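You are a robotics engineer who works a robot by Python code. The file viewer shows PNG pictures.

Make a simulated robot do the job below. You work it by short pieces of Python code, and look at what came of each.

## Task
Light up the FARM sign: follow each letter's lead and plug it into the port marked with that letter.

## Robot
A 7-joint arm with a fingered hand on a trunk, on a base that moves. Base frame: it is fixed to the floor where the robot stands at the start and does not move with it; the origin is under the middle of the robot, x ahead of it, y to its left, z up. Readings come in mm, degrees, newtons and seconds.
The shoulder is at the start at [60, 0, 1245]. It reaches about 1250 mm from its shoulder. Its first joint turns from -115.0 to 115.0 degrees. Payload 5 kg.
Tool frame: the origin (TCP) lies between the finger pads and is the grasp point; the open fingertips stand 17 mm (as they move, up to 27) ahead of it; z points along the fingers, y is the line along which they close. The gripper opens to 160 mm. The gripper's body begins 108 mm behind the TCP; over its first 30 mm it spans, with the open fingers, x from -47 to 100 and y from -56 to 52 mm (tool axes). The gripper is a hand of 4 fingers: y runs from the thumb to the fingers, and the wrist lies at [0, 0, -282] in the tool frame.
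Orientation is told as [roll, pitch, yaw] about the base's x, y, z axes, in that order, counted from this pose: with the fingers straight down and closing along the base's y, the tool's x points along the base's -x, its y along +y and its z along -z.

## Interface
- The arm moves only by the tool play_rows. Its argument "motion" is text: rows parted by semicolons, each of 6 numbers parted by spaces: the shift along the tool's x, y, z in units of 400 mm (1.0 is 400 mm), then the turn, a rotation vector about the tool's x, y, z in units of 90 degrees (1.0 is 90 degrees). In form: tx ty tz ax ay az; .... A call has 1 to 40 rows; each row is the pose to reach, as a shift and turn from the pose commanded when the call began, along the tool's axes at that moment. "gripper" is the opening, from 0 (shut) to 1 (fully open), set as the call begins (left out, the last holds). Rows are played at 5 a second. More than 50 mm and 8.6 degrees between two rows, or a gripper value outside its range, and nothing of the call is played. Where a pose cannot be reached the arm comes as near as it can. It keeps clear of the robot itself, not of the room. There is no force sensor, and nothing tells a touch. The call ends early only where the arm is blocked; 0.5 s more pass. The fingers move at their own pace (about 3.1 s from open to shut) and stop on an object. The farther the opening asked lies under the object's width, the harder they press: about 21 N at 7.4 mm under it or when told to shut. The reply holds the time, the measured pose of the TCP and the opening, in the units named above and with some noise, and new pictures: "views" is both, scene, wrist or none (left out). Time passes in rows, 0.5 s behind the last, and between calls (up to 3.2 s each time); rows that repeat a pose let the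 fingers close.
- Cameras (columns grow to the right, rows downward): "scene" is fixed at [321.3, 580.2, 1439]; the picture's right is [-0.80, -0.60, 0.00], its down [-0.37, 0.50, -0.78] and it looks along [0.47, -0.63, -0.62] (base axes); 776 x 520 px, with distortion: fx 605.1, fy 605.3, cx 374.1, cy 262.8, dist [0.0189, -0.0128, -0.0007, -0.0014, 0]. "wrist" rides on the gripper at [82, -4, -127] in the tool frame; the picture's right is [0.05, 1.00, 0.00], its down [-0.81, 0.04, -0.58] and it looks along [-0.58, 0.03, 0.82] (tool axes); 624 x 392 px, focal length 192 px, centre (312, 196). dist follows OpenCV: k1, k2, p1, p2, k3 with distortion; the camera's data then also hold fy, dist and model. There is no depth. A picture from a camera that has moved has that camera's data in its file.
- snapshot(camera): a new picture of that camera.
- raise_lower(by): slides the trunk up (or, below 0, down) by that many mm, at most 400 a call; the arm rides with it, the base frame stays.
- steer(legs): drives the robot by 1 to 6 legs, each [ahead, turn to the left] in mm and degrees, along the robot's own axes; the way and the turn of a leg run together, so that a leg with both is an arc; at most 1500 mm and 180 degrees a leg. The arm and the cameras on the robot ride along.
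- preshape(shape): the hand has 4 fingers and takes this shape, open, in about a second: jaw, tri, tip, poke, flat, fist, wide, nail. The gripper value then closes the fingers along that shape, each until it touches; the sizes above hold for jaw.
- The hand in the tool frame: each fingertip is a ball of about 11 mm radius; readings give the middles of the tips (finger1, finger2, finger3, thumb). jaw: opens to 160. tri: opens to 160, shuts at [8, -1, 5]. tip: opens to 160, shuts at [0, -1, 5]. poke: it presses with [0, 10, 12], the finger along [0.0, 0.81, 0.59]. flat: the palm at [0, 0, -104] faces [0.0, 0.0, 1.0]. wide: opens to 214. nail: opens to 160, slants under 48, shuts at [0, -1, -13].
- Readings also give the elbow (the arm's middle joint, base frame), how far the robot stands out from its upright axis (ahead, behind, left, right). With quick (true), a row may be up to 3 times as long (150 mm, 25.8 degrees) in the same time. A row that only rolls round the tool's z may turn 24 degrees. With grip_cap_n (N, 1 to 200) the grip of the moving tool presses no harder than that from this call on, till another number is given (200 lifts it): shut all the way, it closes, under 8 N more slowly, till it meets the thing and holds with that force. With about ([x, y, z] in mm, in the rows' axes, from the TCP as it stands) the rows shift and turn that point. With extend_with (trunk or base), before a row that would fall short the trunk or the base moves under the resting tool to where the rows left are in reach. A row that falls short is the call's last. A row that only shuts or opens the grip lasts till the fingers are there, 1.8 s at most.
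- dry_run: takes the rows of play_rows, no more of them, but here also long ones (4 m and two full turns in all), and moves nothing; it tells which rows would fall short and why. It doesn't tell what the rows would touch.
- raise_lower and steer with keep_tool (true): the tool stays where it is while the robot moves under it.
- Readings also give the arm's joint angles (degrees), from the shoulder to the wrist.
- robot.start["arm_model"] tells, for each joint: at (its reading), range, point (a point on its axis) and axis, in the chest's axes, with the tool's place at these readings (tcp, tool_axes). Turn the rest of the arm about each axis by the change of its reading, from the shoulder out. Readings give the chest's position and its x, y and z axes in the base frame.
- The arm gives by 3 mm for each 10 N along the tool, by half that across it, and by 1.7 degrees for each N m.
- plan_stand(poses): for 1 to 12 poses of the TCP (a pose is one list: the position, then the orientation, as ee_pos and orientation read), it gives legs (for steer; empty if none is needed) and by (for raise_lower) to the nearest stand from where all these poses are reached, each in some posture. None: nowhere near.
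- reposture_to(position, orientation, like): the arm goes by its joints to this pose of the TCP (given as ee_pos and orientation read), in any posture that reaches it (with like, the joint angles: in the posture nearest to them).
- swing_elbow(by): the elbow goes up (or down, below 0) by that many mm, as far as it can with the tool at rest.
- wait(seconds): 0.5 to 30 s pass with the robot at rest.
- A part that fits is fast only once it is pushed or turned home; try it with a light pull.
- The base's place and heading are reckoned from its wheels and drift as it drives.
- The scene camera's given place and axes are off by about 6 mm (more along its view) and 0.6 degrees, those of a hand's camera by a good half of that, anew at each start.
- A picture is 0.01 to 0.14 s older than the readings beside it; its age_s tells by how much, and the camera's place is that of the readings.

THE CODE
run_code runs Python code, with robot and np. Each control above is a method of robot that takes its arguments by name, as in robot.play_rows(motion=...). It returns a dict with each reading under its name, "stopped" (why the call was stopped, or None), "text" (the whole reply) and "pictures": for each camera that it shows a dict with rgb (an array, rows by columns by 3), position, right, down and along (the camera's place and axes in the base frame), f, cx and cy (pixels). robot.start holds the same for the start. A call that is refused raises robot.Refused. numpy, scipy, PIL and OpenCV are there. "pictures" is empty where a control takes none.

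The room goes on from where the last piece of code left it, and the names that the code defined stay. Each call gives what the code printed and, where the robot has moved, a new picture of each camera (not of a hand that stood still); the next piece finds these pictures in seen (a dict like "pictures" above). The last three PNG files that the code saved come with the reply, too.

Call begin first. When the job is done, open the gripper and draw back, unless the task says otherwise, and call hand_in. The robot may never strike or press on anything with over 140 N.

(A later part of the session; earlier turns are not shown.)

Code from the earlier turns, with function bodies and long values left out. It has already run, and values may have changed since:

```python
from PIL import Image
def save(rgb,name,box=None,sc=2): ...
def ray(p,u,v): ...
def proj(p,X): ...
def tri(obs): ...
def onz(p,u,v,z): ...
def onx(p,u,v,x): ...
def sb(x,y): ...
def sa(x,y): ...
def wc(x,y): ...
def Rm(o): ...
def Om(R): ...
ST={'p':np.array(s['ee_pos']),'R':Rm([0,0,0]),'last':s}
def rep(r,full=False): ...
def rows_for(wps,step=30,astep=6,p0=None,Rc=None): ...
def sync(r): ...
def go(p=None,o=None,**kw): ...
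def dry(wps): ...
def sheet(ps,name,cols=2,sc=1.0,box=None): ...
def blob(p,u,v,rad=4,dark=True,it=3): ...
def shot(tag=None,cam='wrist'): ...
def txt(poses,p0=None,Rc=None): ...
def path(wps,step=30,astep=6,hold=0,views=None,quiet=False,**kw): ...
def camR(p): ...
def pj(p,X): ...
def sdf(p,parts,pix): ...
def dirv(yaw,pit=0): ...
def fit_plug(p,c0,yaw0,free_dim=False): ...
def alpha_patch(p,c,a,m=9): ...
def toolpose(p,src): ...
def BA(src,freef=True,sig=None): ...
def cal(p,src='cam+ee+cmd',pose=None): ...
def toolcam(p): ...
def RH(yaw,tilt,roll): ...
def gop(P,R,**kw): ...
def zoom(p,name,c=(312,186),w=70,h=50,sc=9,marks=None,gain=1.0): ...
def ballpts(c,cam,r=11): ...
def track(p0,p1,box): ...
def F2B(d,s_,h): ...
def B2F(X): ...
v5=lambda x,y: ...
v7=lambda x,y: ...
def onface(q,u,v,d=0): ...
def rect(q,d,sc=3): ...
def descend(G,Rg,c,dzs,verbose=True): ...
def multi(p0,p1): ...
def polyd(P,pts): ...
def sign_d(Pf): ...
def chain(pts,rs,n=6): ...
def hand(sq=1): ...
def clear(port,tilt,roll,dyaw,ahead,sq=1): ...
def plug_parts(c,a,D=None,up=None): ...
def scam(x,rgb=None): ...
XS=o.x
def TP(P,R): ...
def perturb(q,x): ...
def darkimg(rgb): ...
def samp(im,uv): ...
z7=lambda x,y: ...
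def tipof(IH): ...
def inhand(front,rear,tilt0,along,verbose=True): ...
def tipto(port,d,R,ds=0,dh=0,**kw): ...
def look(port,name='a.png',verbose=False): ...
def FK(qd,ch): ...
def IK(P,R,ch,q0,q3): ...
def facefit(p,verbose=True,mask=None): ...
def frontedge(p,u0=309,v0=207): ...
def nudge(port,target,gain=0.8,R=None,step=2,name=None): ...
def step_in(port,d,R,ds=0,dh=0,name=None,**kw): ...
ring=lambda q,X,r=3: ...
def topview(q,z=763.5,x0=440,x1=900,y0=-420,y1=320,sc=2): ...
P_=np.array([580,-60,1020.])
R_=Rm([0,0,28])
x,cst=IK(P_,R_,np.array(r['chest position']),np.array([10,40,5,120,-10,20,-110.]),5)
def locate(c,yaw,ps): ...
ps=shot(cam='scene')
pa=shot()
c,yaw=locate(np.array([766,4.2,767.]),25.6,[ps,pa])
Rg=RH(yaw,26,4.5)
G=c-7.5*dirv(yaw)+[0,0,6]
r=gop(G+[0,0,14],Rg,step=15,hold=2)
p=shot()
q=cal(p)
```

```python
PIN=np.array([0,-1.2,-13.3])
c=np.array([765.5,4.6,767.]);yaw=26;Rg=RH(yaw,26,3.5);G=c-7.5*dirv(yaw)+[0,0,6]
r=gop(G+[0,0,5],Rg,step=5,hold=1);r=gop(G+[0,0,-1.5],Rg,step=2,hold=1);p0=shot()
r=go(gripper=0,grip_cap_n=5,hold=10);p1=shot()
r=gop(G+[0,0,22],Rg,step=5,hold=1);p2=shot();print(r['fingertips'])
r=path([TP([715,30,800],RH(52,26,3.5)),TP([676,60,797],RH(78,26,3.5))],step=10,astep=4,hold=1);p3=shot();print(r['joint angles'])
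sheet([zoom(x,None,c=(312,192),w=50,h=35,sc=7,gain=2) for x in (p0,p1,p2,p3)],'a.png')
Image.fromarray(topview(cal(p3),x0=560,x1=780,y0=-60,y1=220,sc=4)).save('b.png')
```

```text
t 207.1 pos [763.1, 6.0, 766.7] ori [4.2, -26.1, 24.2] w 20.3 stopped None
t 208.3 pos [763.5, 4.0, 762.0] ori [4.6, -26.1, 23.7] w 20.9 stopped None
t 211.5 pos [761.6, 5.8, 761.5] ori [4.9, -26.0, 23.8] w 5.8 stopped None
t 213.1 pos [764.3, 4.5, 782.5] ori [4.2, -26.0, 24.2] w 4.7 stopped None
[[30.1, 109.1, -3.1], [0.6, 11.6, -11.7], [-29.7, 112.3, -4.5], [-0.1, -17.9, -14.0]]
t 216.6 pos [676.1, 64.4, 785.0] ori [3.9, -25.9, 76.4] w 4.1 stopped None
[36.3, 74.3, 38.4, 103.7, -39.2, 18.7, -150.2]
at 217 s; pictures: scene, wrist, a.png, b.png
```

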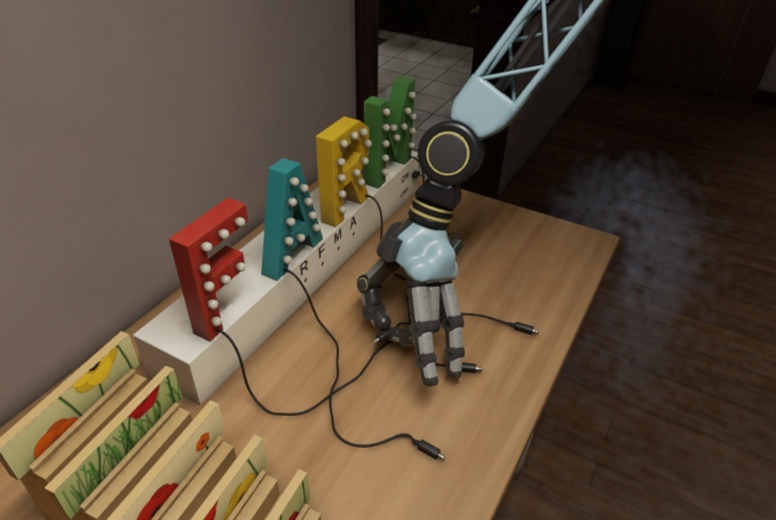

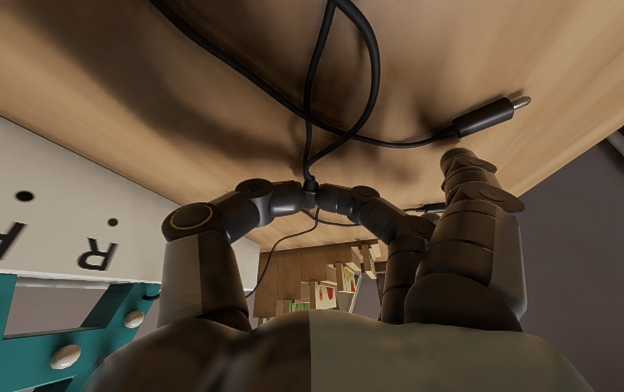

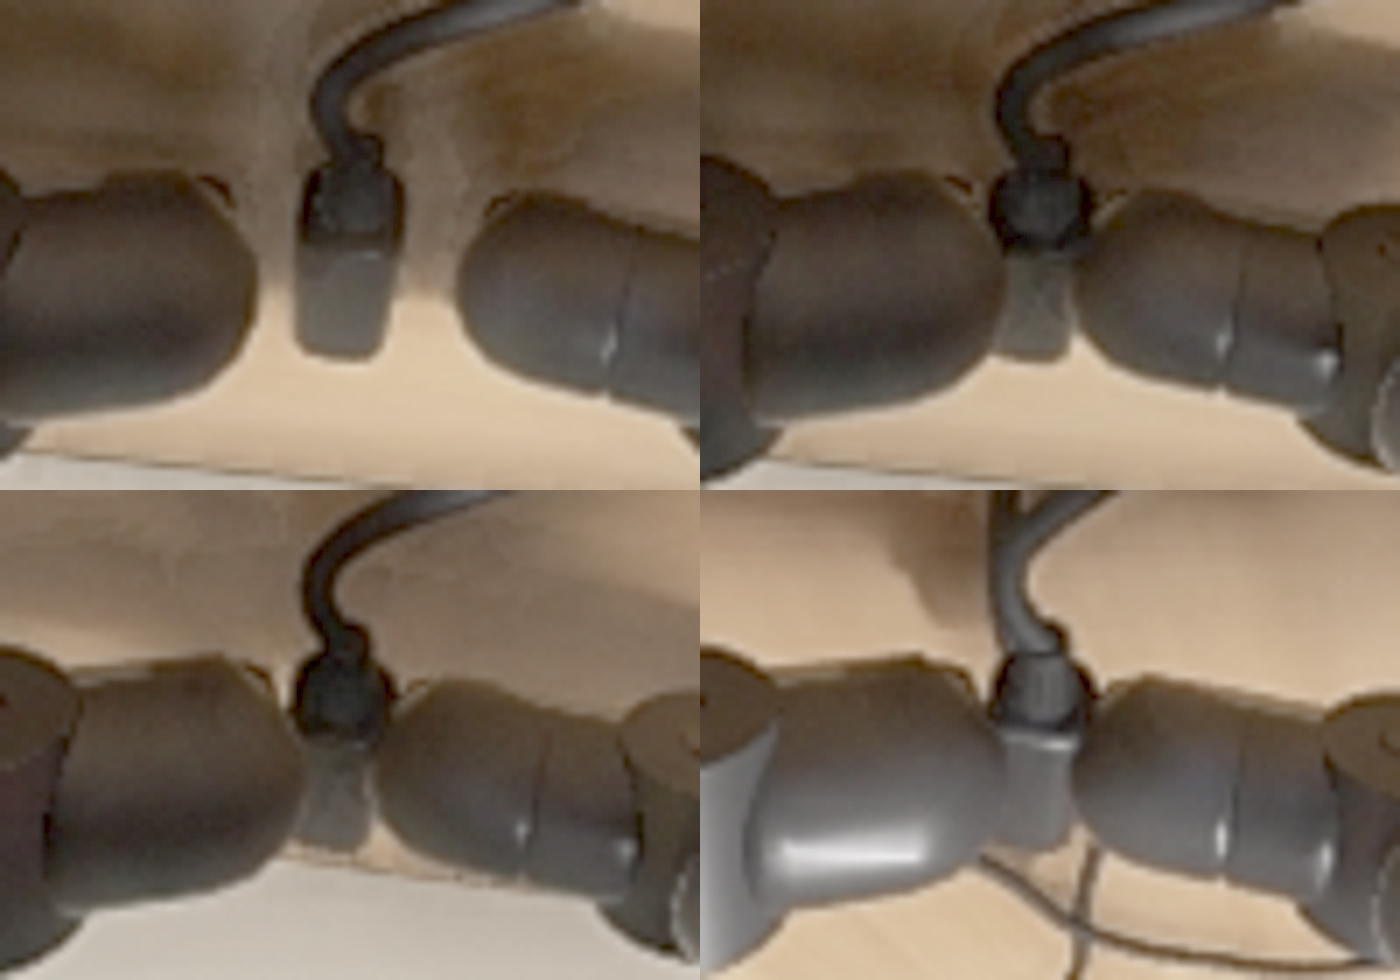

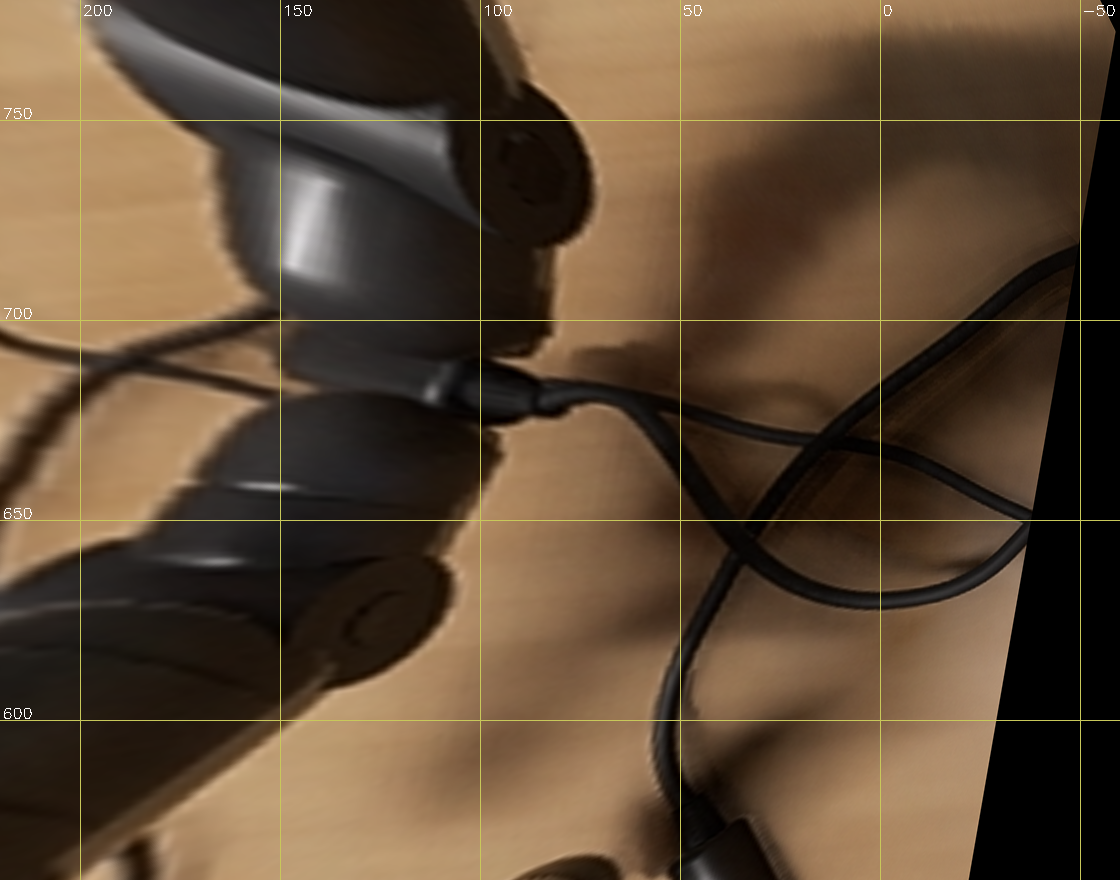

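```python
Rg=RH(81,26,3.5)
r=gop([680,63,783],Rg,step=5,hold=1);p=shot();q=cal(p)
IH=inhand(z7(332,356),z7(342,250),26,7.5)
ctr=q['t']+q['R']@IH[0];print(ctr,q['t']+q['R']@PIN)
Image.fromarray(topview(q,x0=640,x1=720,y0=0,y1=160,sc=9)).save('b.png')
ps=shot(cam='scene');sc_=scam(XS)
zoom(ps,'a.png',c=pj(sc_,ctr)[0],w=50,h=36,sc=12,gain=1.5,marks=[pj(sc_,q['t']+P@q['R'].T) for P in plug_parts(IH[0],IH[1],up=IH[2])[:2]])
```

```text
t 217.7 pos [678.5, 68.7, 772.8] ori [4.0, -25.9, 79.1] w 4.1 stopped None
in hand: lateral -0.5, up -7.1, yaw -0.2, pitch 0.7
[680.95  70.31 776.97] [679.75  62.9  784.04]
at 218 s; pictures: scene, wrist, b.png, a.png
```

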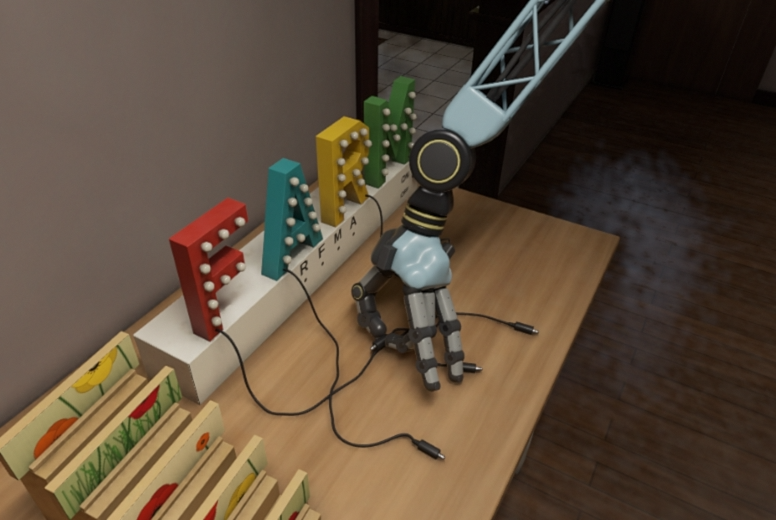

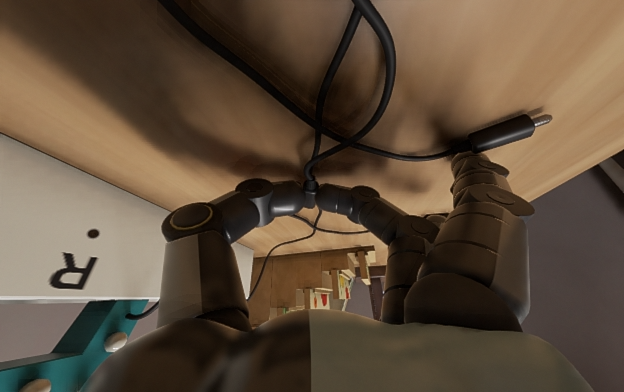

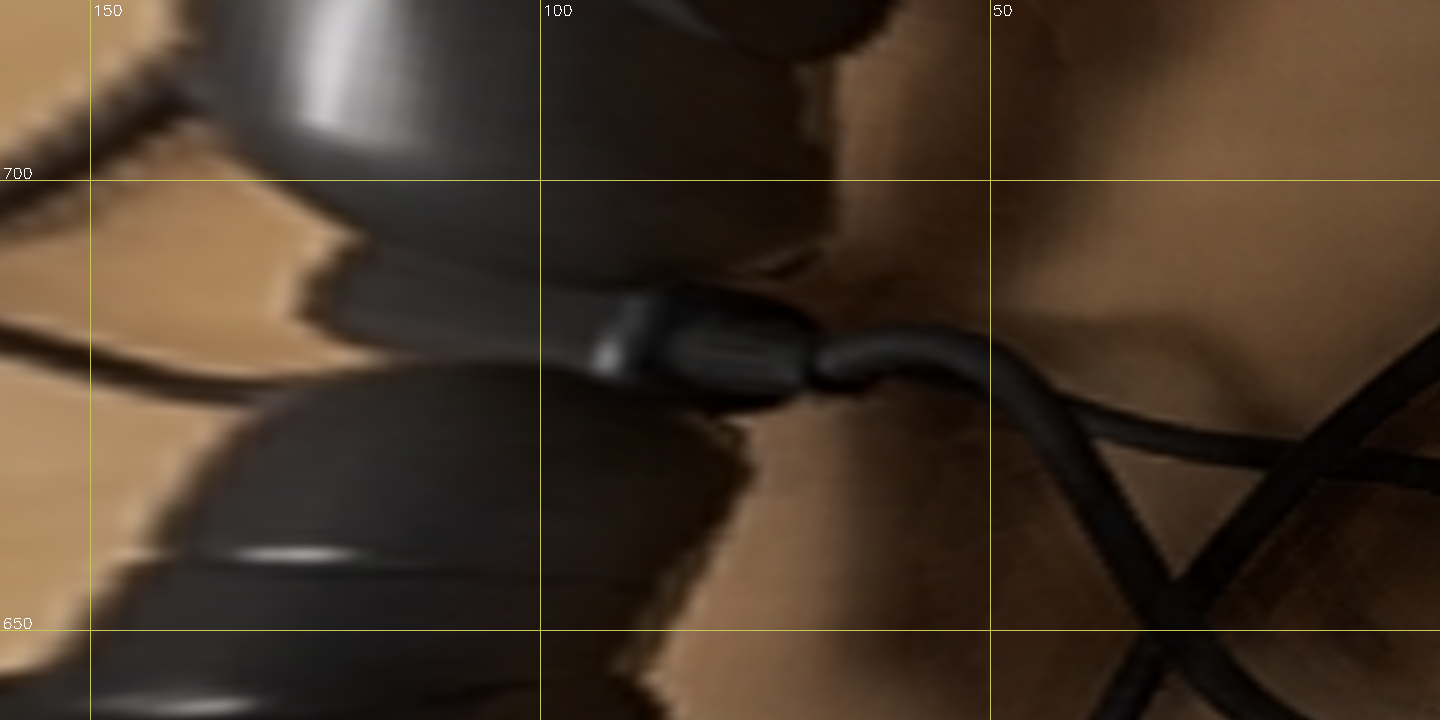

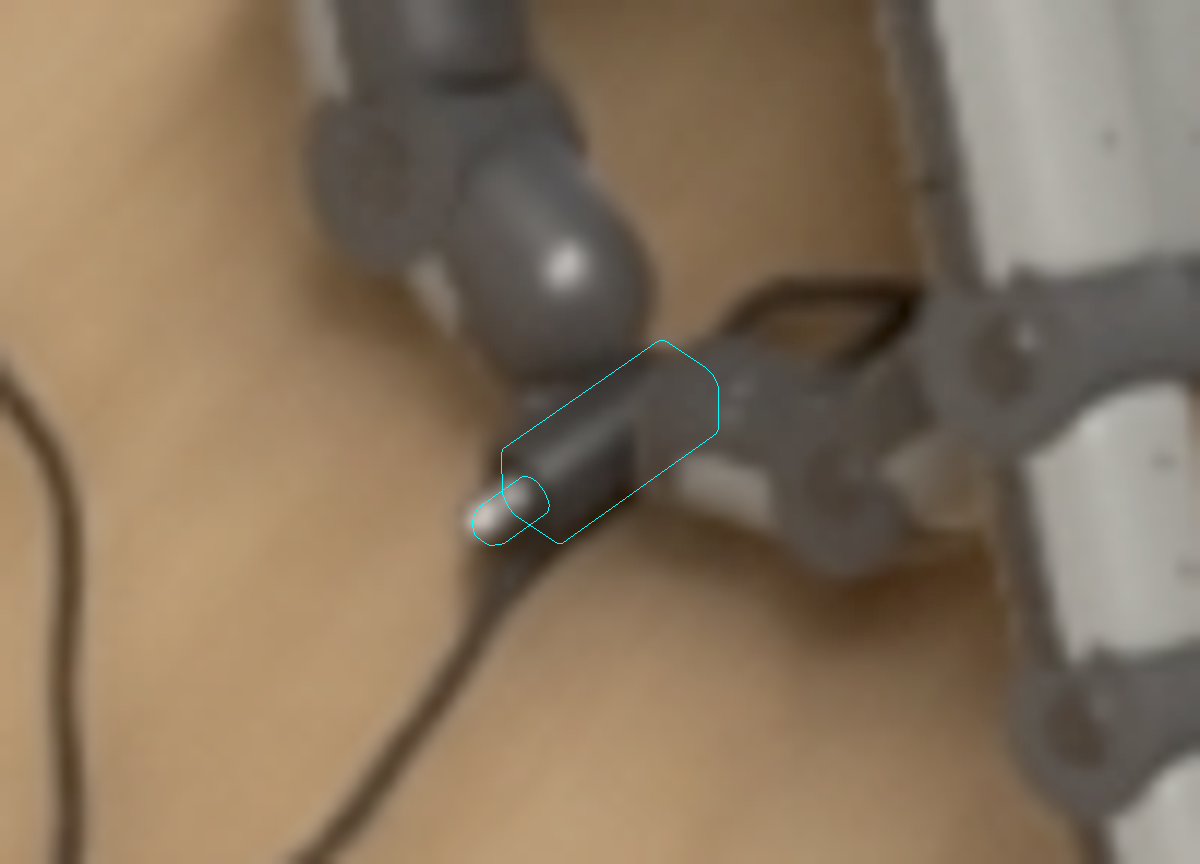

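```python
Y=[p]
r=gop([680,63,776],Rg,step=2,hold=1);Y.append(shot())
r=go(gripper=11.5/160,hold=4);Y.append(shot());print(r['fingertips'])
Rg=RH(81,26,1.5)
r=gop([680,63,771],Rg,step=1.5,hold=1);Y.append(shot());print(r['fingertips'])
sheet([zoom(x,None,c=(312,192),w=50,h=35,sc=7,gain=2) for x in Y],'a.png')
```

```text
t 219.2 pos [677.7, 69.1, 766.8] ori [5.7, -25.5, 78.6] w 4.1 stopped None
t 221.6 pos [676.2, 69.8, 765.3] ori [5.0, -25.7, 78.7] w 9.2 stopped None
[[30.0, 113.4, -7.0], [0.0, 14.8, -10.7], [-30.4, 100.3, 2.2], [-0.1, -19.3, -13.6]]
t 223.1 pos [677.3, 68.7, 765.4] ori [5.7, -25.1, 78.5] w 9.2 stopped None
[[29.7, 111.6, -5.3], [0.0, 14.8, -10.7], [-30.4, 100.3, 2.2], [-0.1, -19.3, -13.6]]
at 223 s; pictures: scene, wrist, a.png
```

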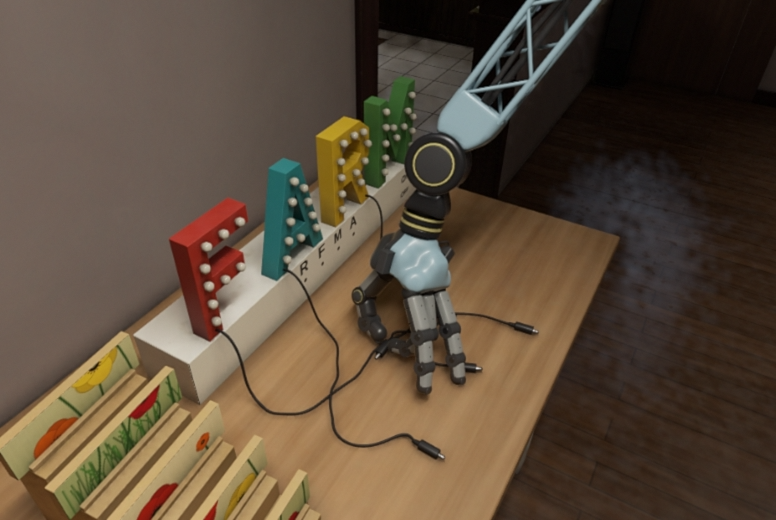

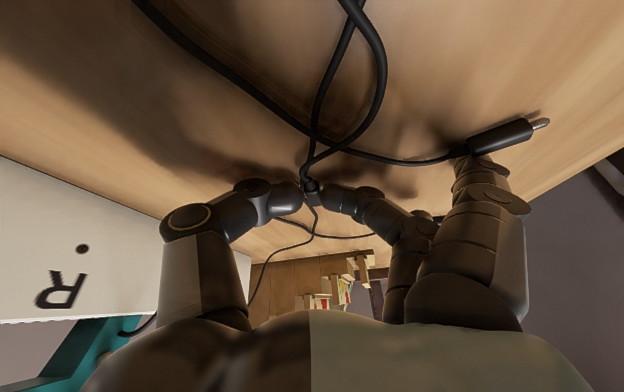

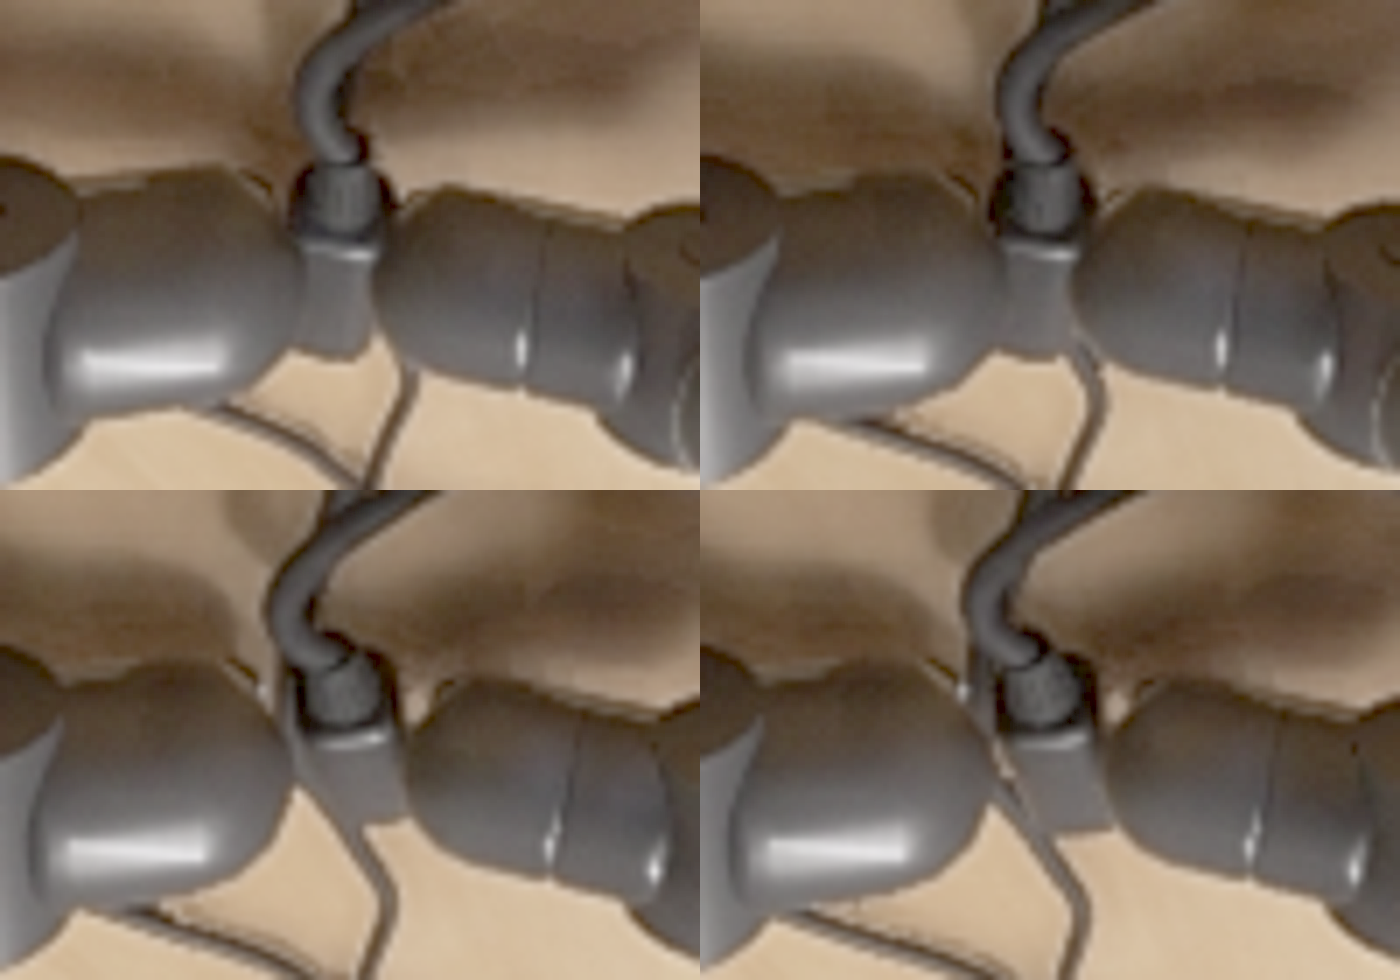

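```python
r=gop([680,63,777],RH(81,26,7),step=2,hold=1);print(r['fingertips'])
r=go(gripper=22/160,hold=6);print(r['fingertips'])
r=gop([680,63,810],RH(81,26,7),step=8,hold=1);p=shot();print(r['fingertips'])
zoom(p,'a.png',c=(312,180),gain=2)
```

```text
t 224.8 pos [676.4, 69.5, 767.2] ori [9.1, -25.3, 77.3] w 9.2 stopped None
[[30.7, 103.2, 0.9], [0.0, 14.8, -10.7], [-30.4, 100.3, 2.2], [-0.1, -19.3, -13.6]]
t 226.7 pos [677.6, 69.7, 765.0] ori [7.6, -25.8, 77.9] w 22.3 stopped None
[[29.9, 125.3, -14.8], [-0.3, 21.7, -10.8], [-30.1, 124.2, -15.1], [0.4, -23.9, -14.4]]
t 228.4 pos [677.3, 68.3, 797.6] ori [7.6, -25.8, 77.9] w 22.6 stopped None
[[29.9, 125.3, -14.8], [-0.3, 21.7, -10.8], [-30.1, 124.2, -15.1], [0.4, -23.9, -14.4]]
at 228 s; pictures: scene, wrist, a.png
```

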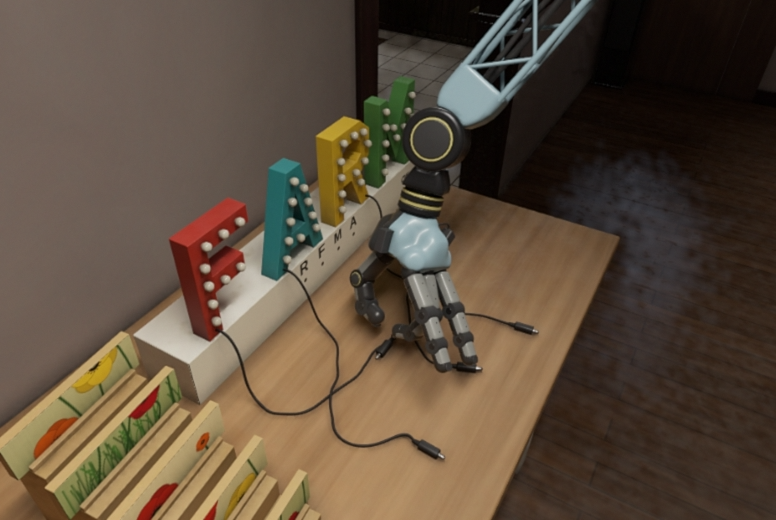

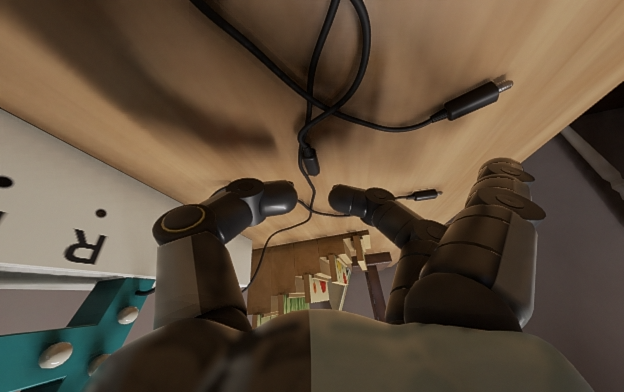

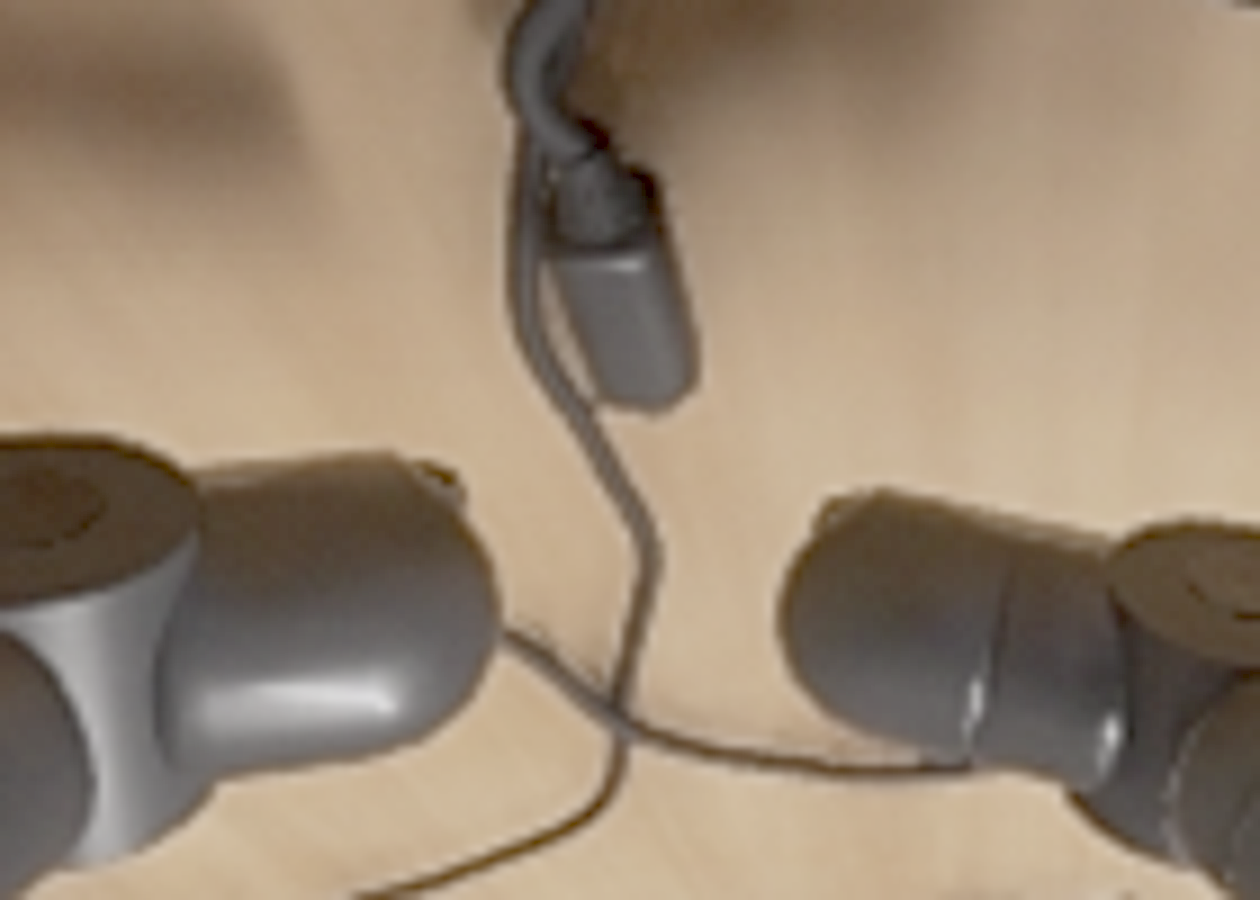

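```python
r=gop([676,55,850],RH(90,15,3),step=10,hold=1);pa=shot();ps=shot(cam='scene')
c,yaw=locate(np.array([676,70,767.]),93,[pa])
Image.fromarray(topview(cal(pa),x0=520,x1=780,y0=-60,y1=240,sc=4)).save('b.png')
Rg=RH(yaw,15,5);lat=dirv(yaw+90)
r=gop(c+[0,0,25],Rg,step=15);r=gop(c+[0,0,11.5],Rg,step=4,hold=1);p0=shot()
r=gop(c+[0,0,11.5]+lat*22,Rg,step=3,hold=1);p1=shot()
r=gop(c+[0,0,11.5]+lat*17,Rg,step=3);r=gop(c+[0,0,50]+lat*17-10*dirv(yaw),Rg,step=10,hold=1);p2=shot()
sheet([zoom(x,None,c=(312,180),w=70,h=50,sc=5,gain=2) for x in (pa,p0,p1,p2)],'a.png')
```

```text
t 230.0 pos [674.3, 55.6, 838.9] ori [2.9, -15.1, 89.2] w 22.6 stopped None
    [677.75  69.08 767.  ] 98.4 0.258
t 231.2 pos [675.6, 72.5, 779.7] ori [5.1, -14.7, 97.2] w 22.6 stopped None
t 232.6 pos [673.6, 71.4, 764.7] ori [5.3, -15.0, 97.1] w 22.6 stopped None
t 234.5 pos [653.2, 68.7, 766.1] ori [5.0, -14.9, 97.2] w 22.6 stopped None
t 235.4 pos [659.4, 70.8, 765.7] ori [5.2, -14.9, 97.2] w 22.6 stopped None
t 236.9 pos [659.6, 61.1, 804.2] ori [5.2, -14.9, 97.1] w 22.6 stopped None
at 237 s; pictures: scene, wrist, b.png, a.png
```

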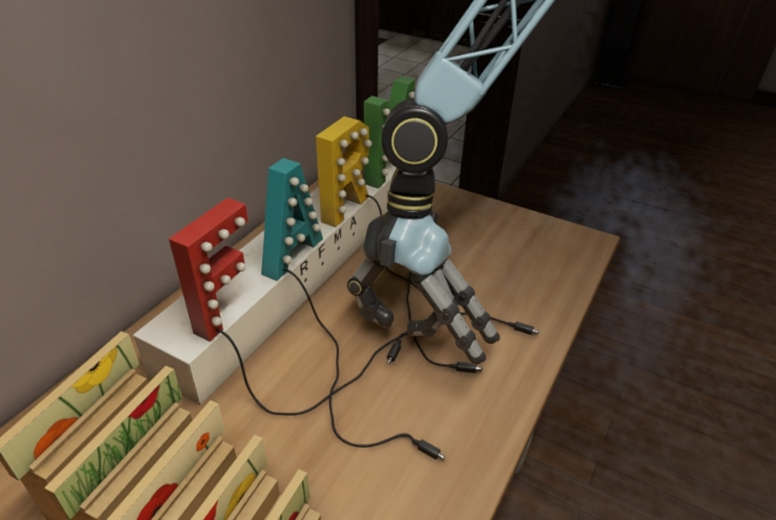

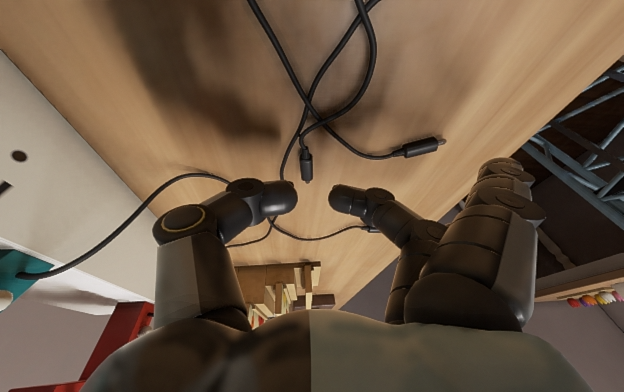

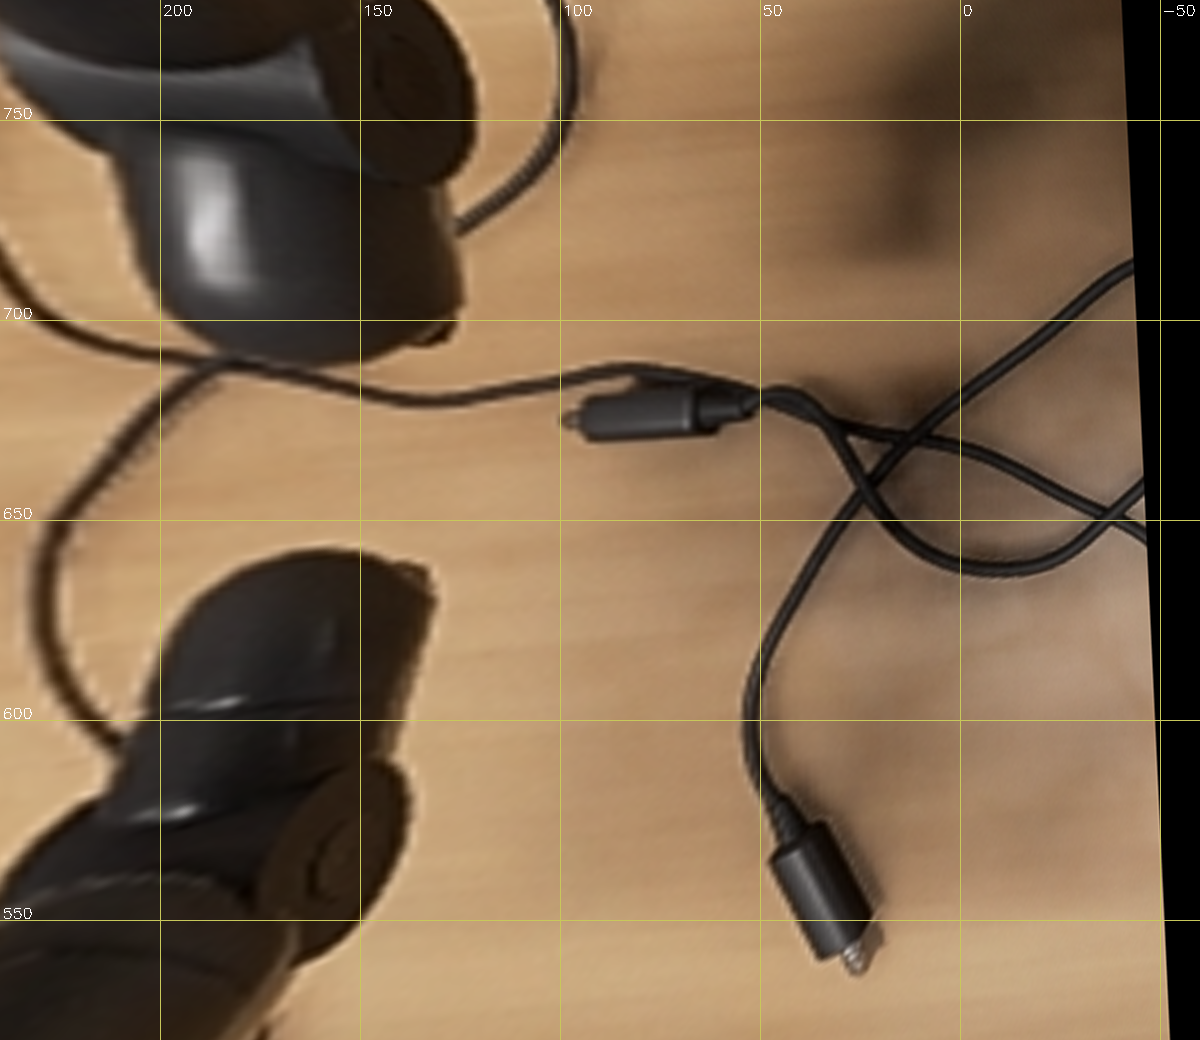

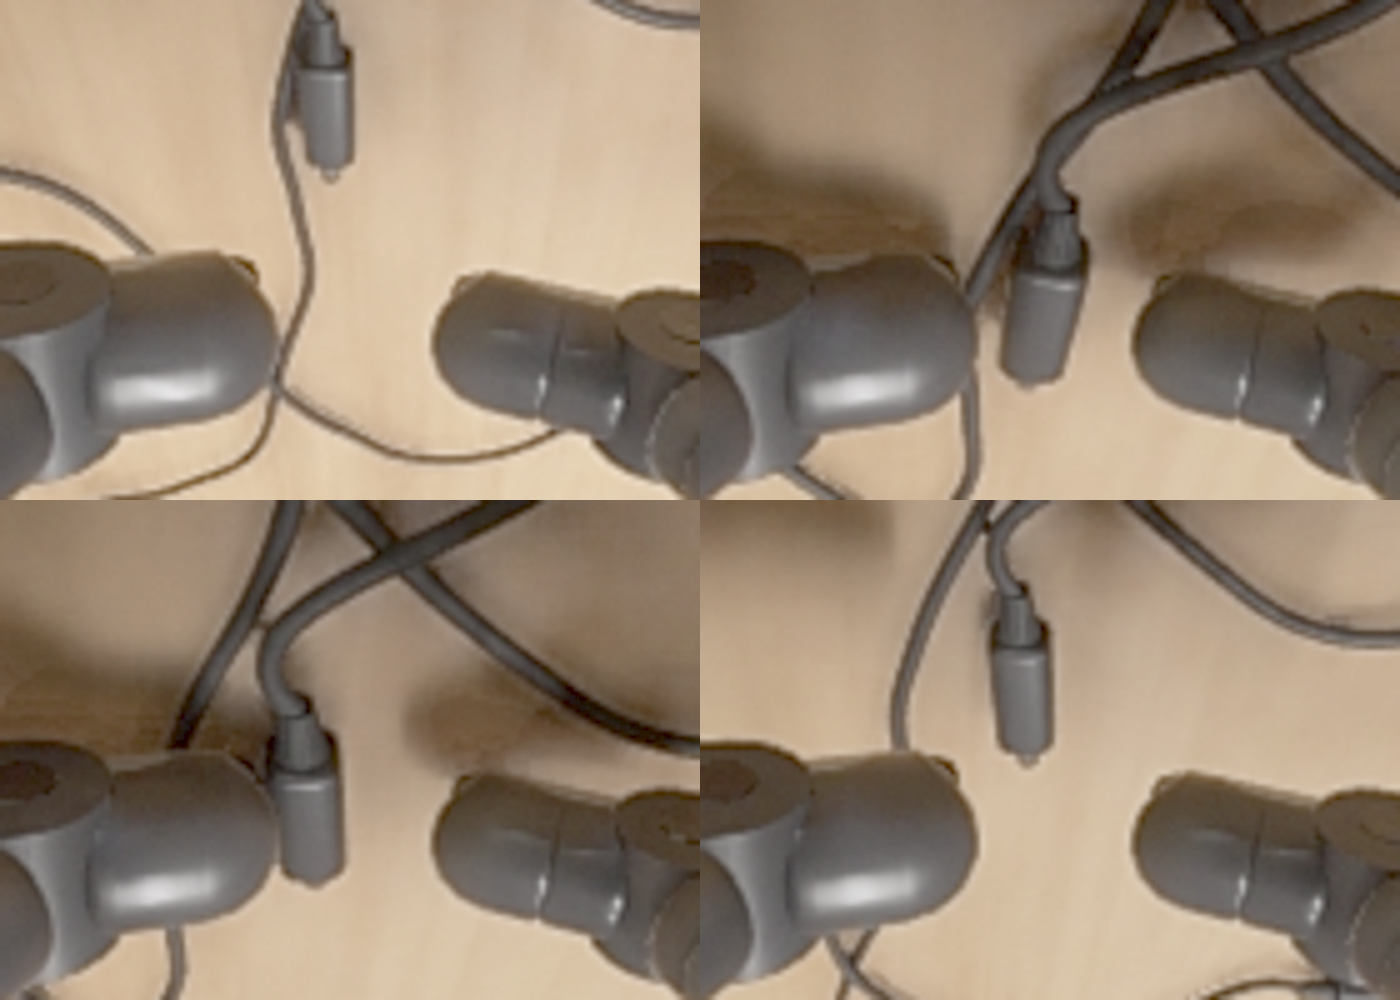

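```python
c,yaw=locate(np.array([663,68,767.]),100,[p2])
Rg=RH(96,15,5);lat=dirv(96+90);c1=c-3*dirv(yaw)
r=gop(c1+[0,0,11.5]+lat*2,Rg,step=8,quiet=True)
r=gop(c1+[0,0,11.5]+lat*32,Rg,step=4,hold=1);p1=shot()
r=gop(c1+[0,0,11.5]+lat*27,Rg,step=3,quiet=True);r=gop(c1+[0,0,55]+lat*27-10*dirv(yaw),Rg,step=10,hold=1);p2=shot();ps=shot(cam='scene')
c,yaw=locate(c+lat*25,100,[p2,ps])
Image.fromarray(topview(cal(p2),x0=520,x1=780,y0=-60,y1=240,sc=4)).save('b.png')
```

```text
[660.71  69.03 767.  ] 104.5 0.240
t 240.5 pos [627.1, 66.0, 765.1] ori [5.3, -15.0, 94.6] w 22.7 stopped None
t 243.0 pos [633.2, 56.3, 808.6] ori [5.2, -14.9, 94.6] w 22.7 stopped None
    [633.8   63.38 767.  ] 114.5 0.219
    [635.01  62.92 767.  ] 114.2 0.163
at 243 s; pictures: scene, wrist, b.png
```

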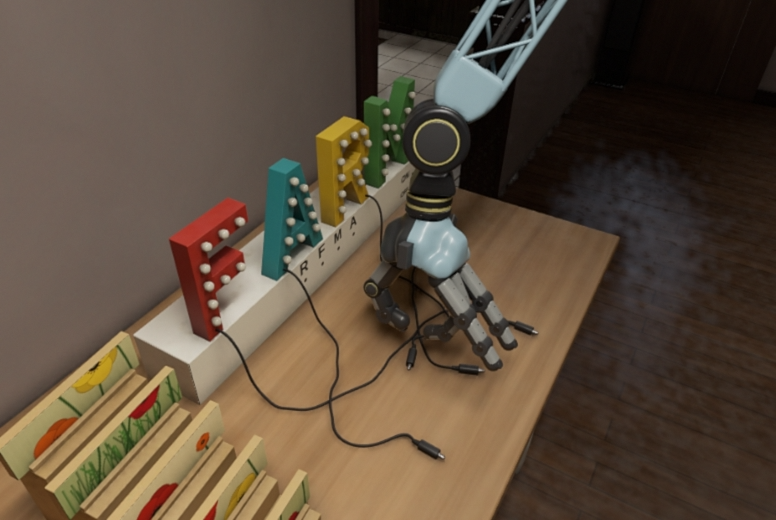

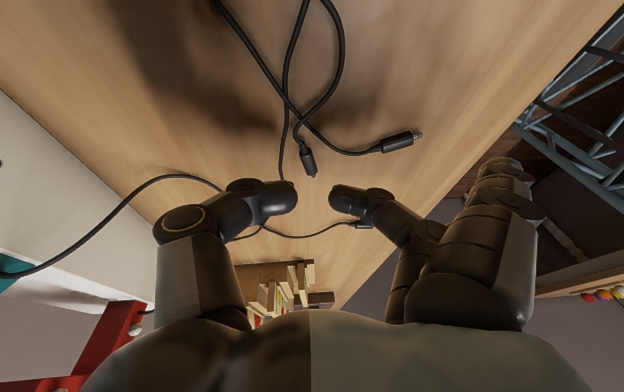

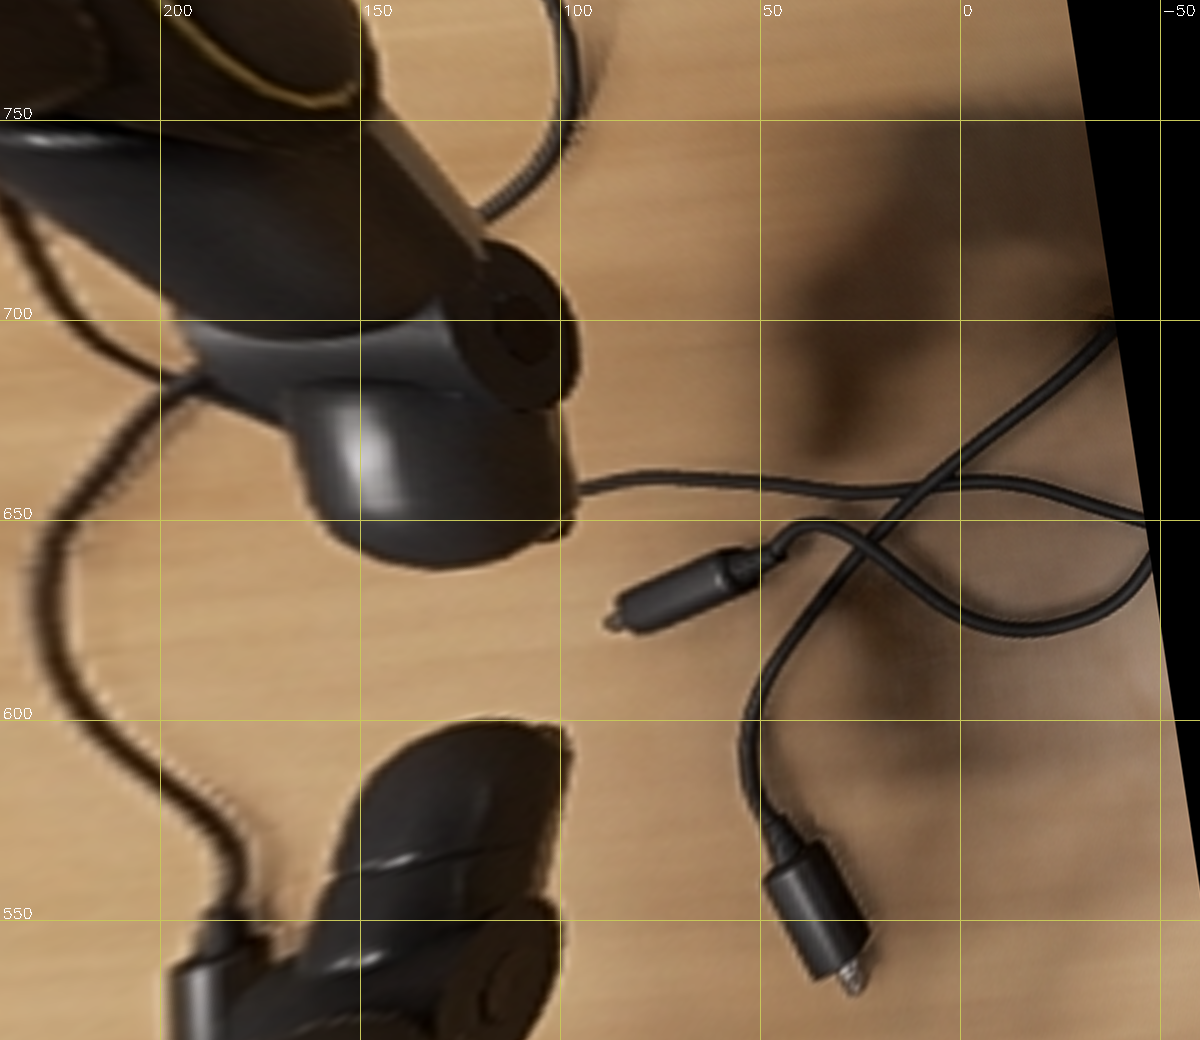

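```python
print(r['joint angles'],r['elbow'])
c=np.array([634.2,63.2,767.]);yaw=114;Rg=RH(108,5,2);G=c+[0,0,6]
dry([TP(G+[0,0,20],Rg),TP(G,Rg)])
```

```text
[29.3, 67.8, 35.1, 106.3, -44.9, 28.1, -153.9] [489.3, -209.2, 1456.6]
every row is in reach
fingertips at the last pose, as now bent (base frame): [[524.0, -4.0, 776.0], [612.0, 56.0, 771.0], [505.0, 52.0, 781.0], [656.0, 70.0, 773.0]]
at 243 s; pictures: scene, wrist
```

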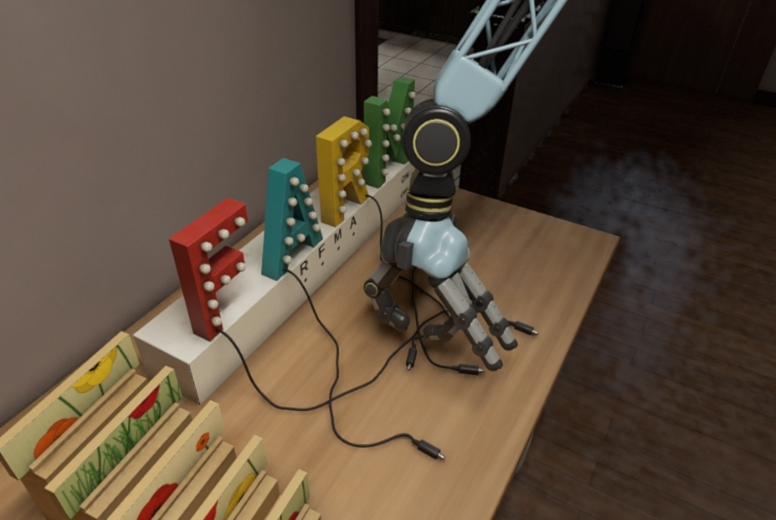

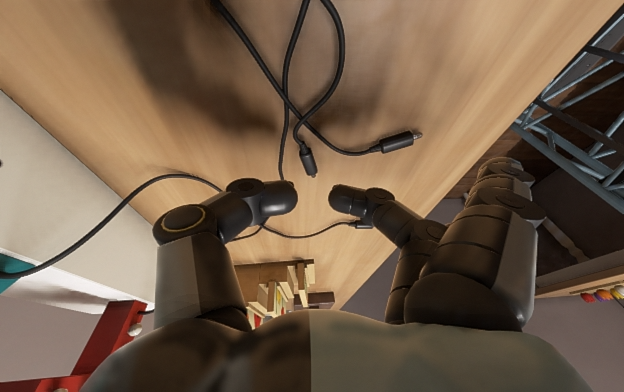

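```python
Rg=RH(111,3,2)
r=gop(G+[0,0,14],Rg,step=12,gripper=16.5/160,hold=4);p=shot();f_=fit_plug(cal(p),c,yaw);print(f_)
r=gop(G+[0,0,4],Rg,step=4,hold=1);r=gop(G+[0,0,-2],Rg,step=2,hold=1);p0=shot();print(r['fingertips'])
r=go(gripper=0,grip_cap_n=5,hold=10);p1=shot();print(r['fingertips'])
r=gop(G+[0,0,22],Rg,step=5,hold=1);p2=shot();print(r['fingertips'])
sheet([zoom(x,None,c=(312,192),w=50,h=35,sc=7,gain=2) for x in (p,p0,p1,p2)],'a.png')
```

```text
t 244.7 pos [631.5, 63.8, 774.8] ori [1.9, -2.9, 110.8] w 16.2 stopped None
(array([633.88,  64.2 , 767.  ]), np.float64(114.62716364884291), np.float64(0.24935966167851809), array([], dtype=float64))
t 245.6 pos [631.8, 64.4, 763.5] ori [2.0, -3.1, 110.9] w 16.2 stopped None
t 246.7 pos [632.9, 63.1, 758.5] ori [1.7, -2.9, 110.9] w 17.2 stopped None
[[30.3, 125.6, -15.0], [0.2, 19.3, -12.7], [-29.6, 123.5, -13.1], [0.1, -20.2, -14.0]]
t 249.8 pos [631.0, 63.0, 760.2] ori [2.9, -2.8, 110.9] w 7.7 stopped None
[[30.0, 110.9, -4.5], [0.4, 13.9, -12.0], [-30.3, 109.1, -1.8], [0.1, -17.5, -13.7]]
t 251.3 pos [633.3, 62.5, 782.3] ori [2.0, -2.9, 110.9] w 7.4 stopped None
[[30.3, 100.3, 1.3], [0.4, 13.9, -12.0], [-30.3, 109.1, -1.8], [0.1, -17.5, -13.7]]
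at 252 s; pictures: scene, wrist, a.png
```

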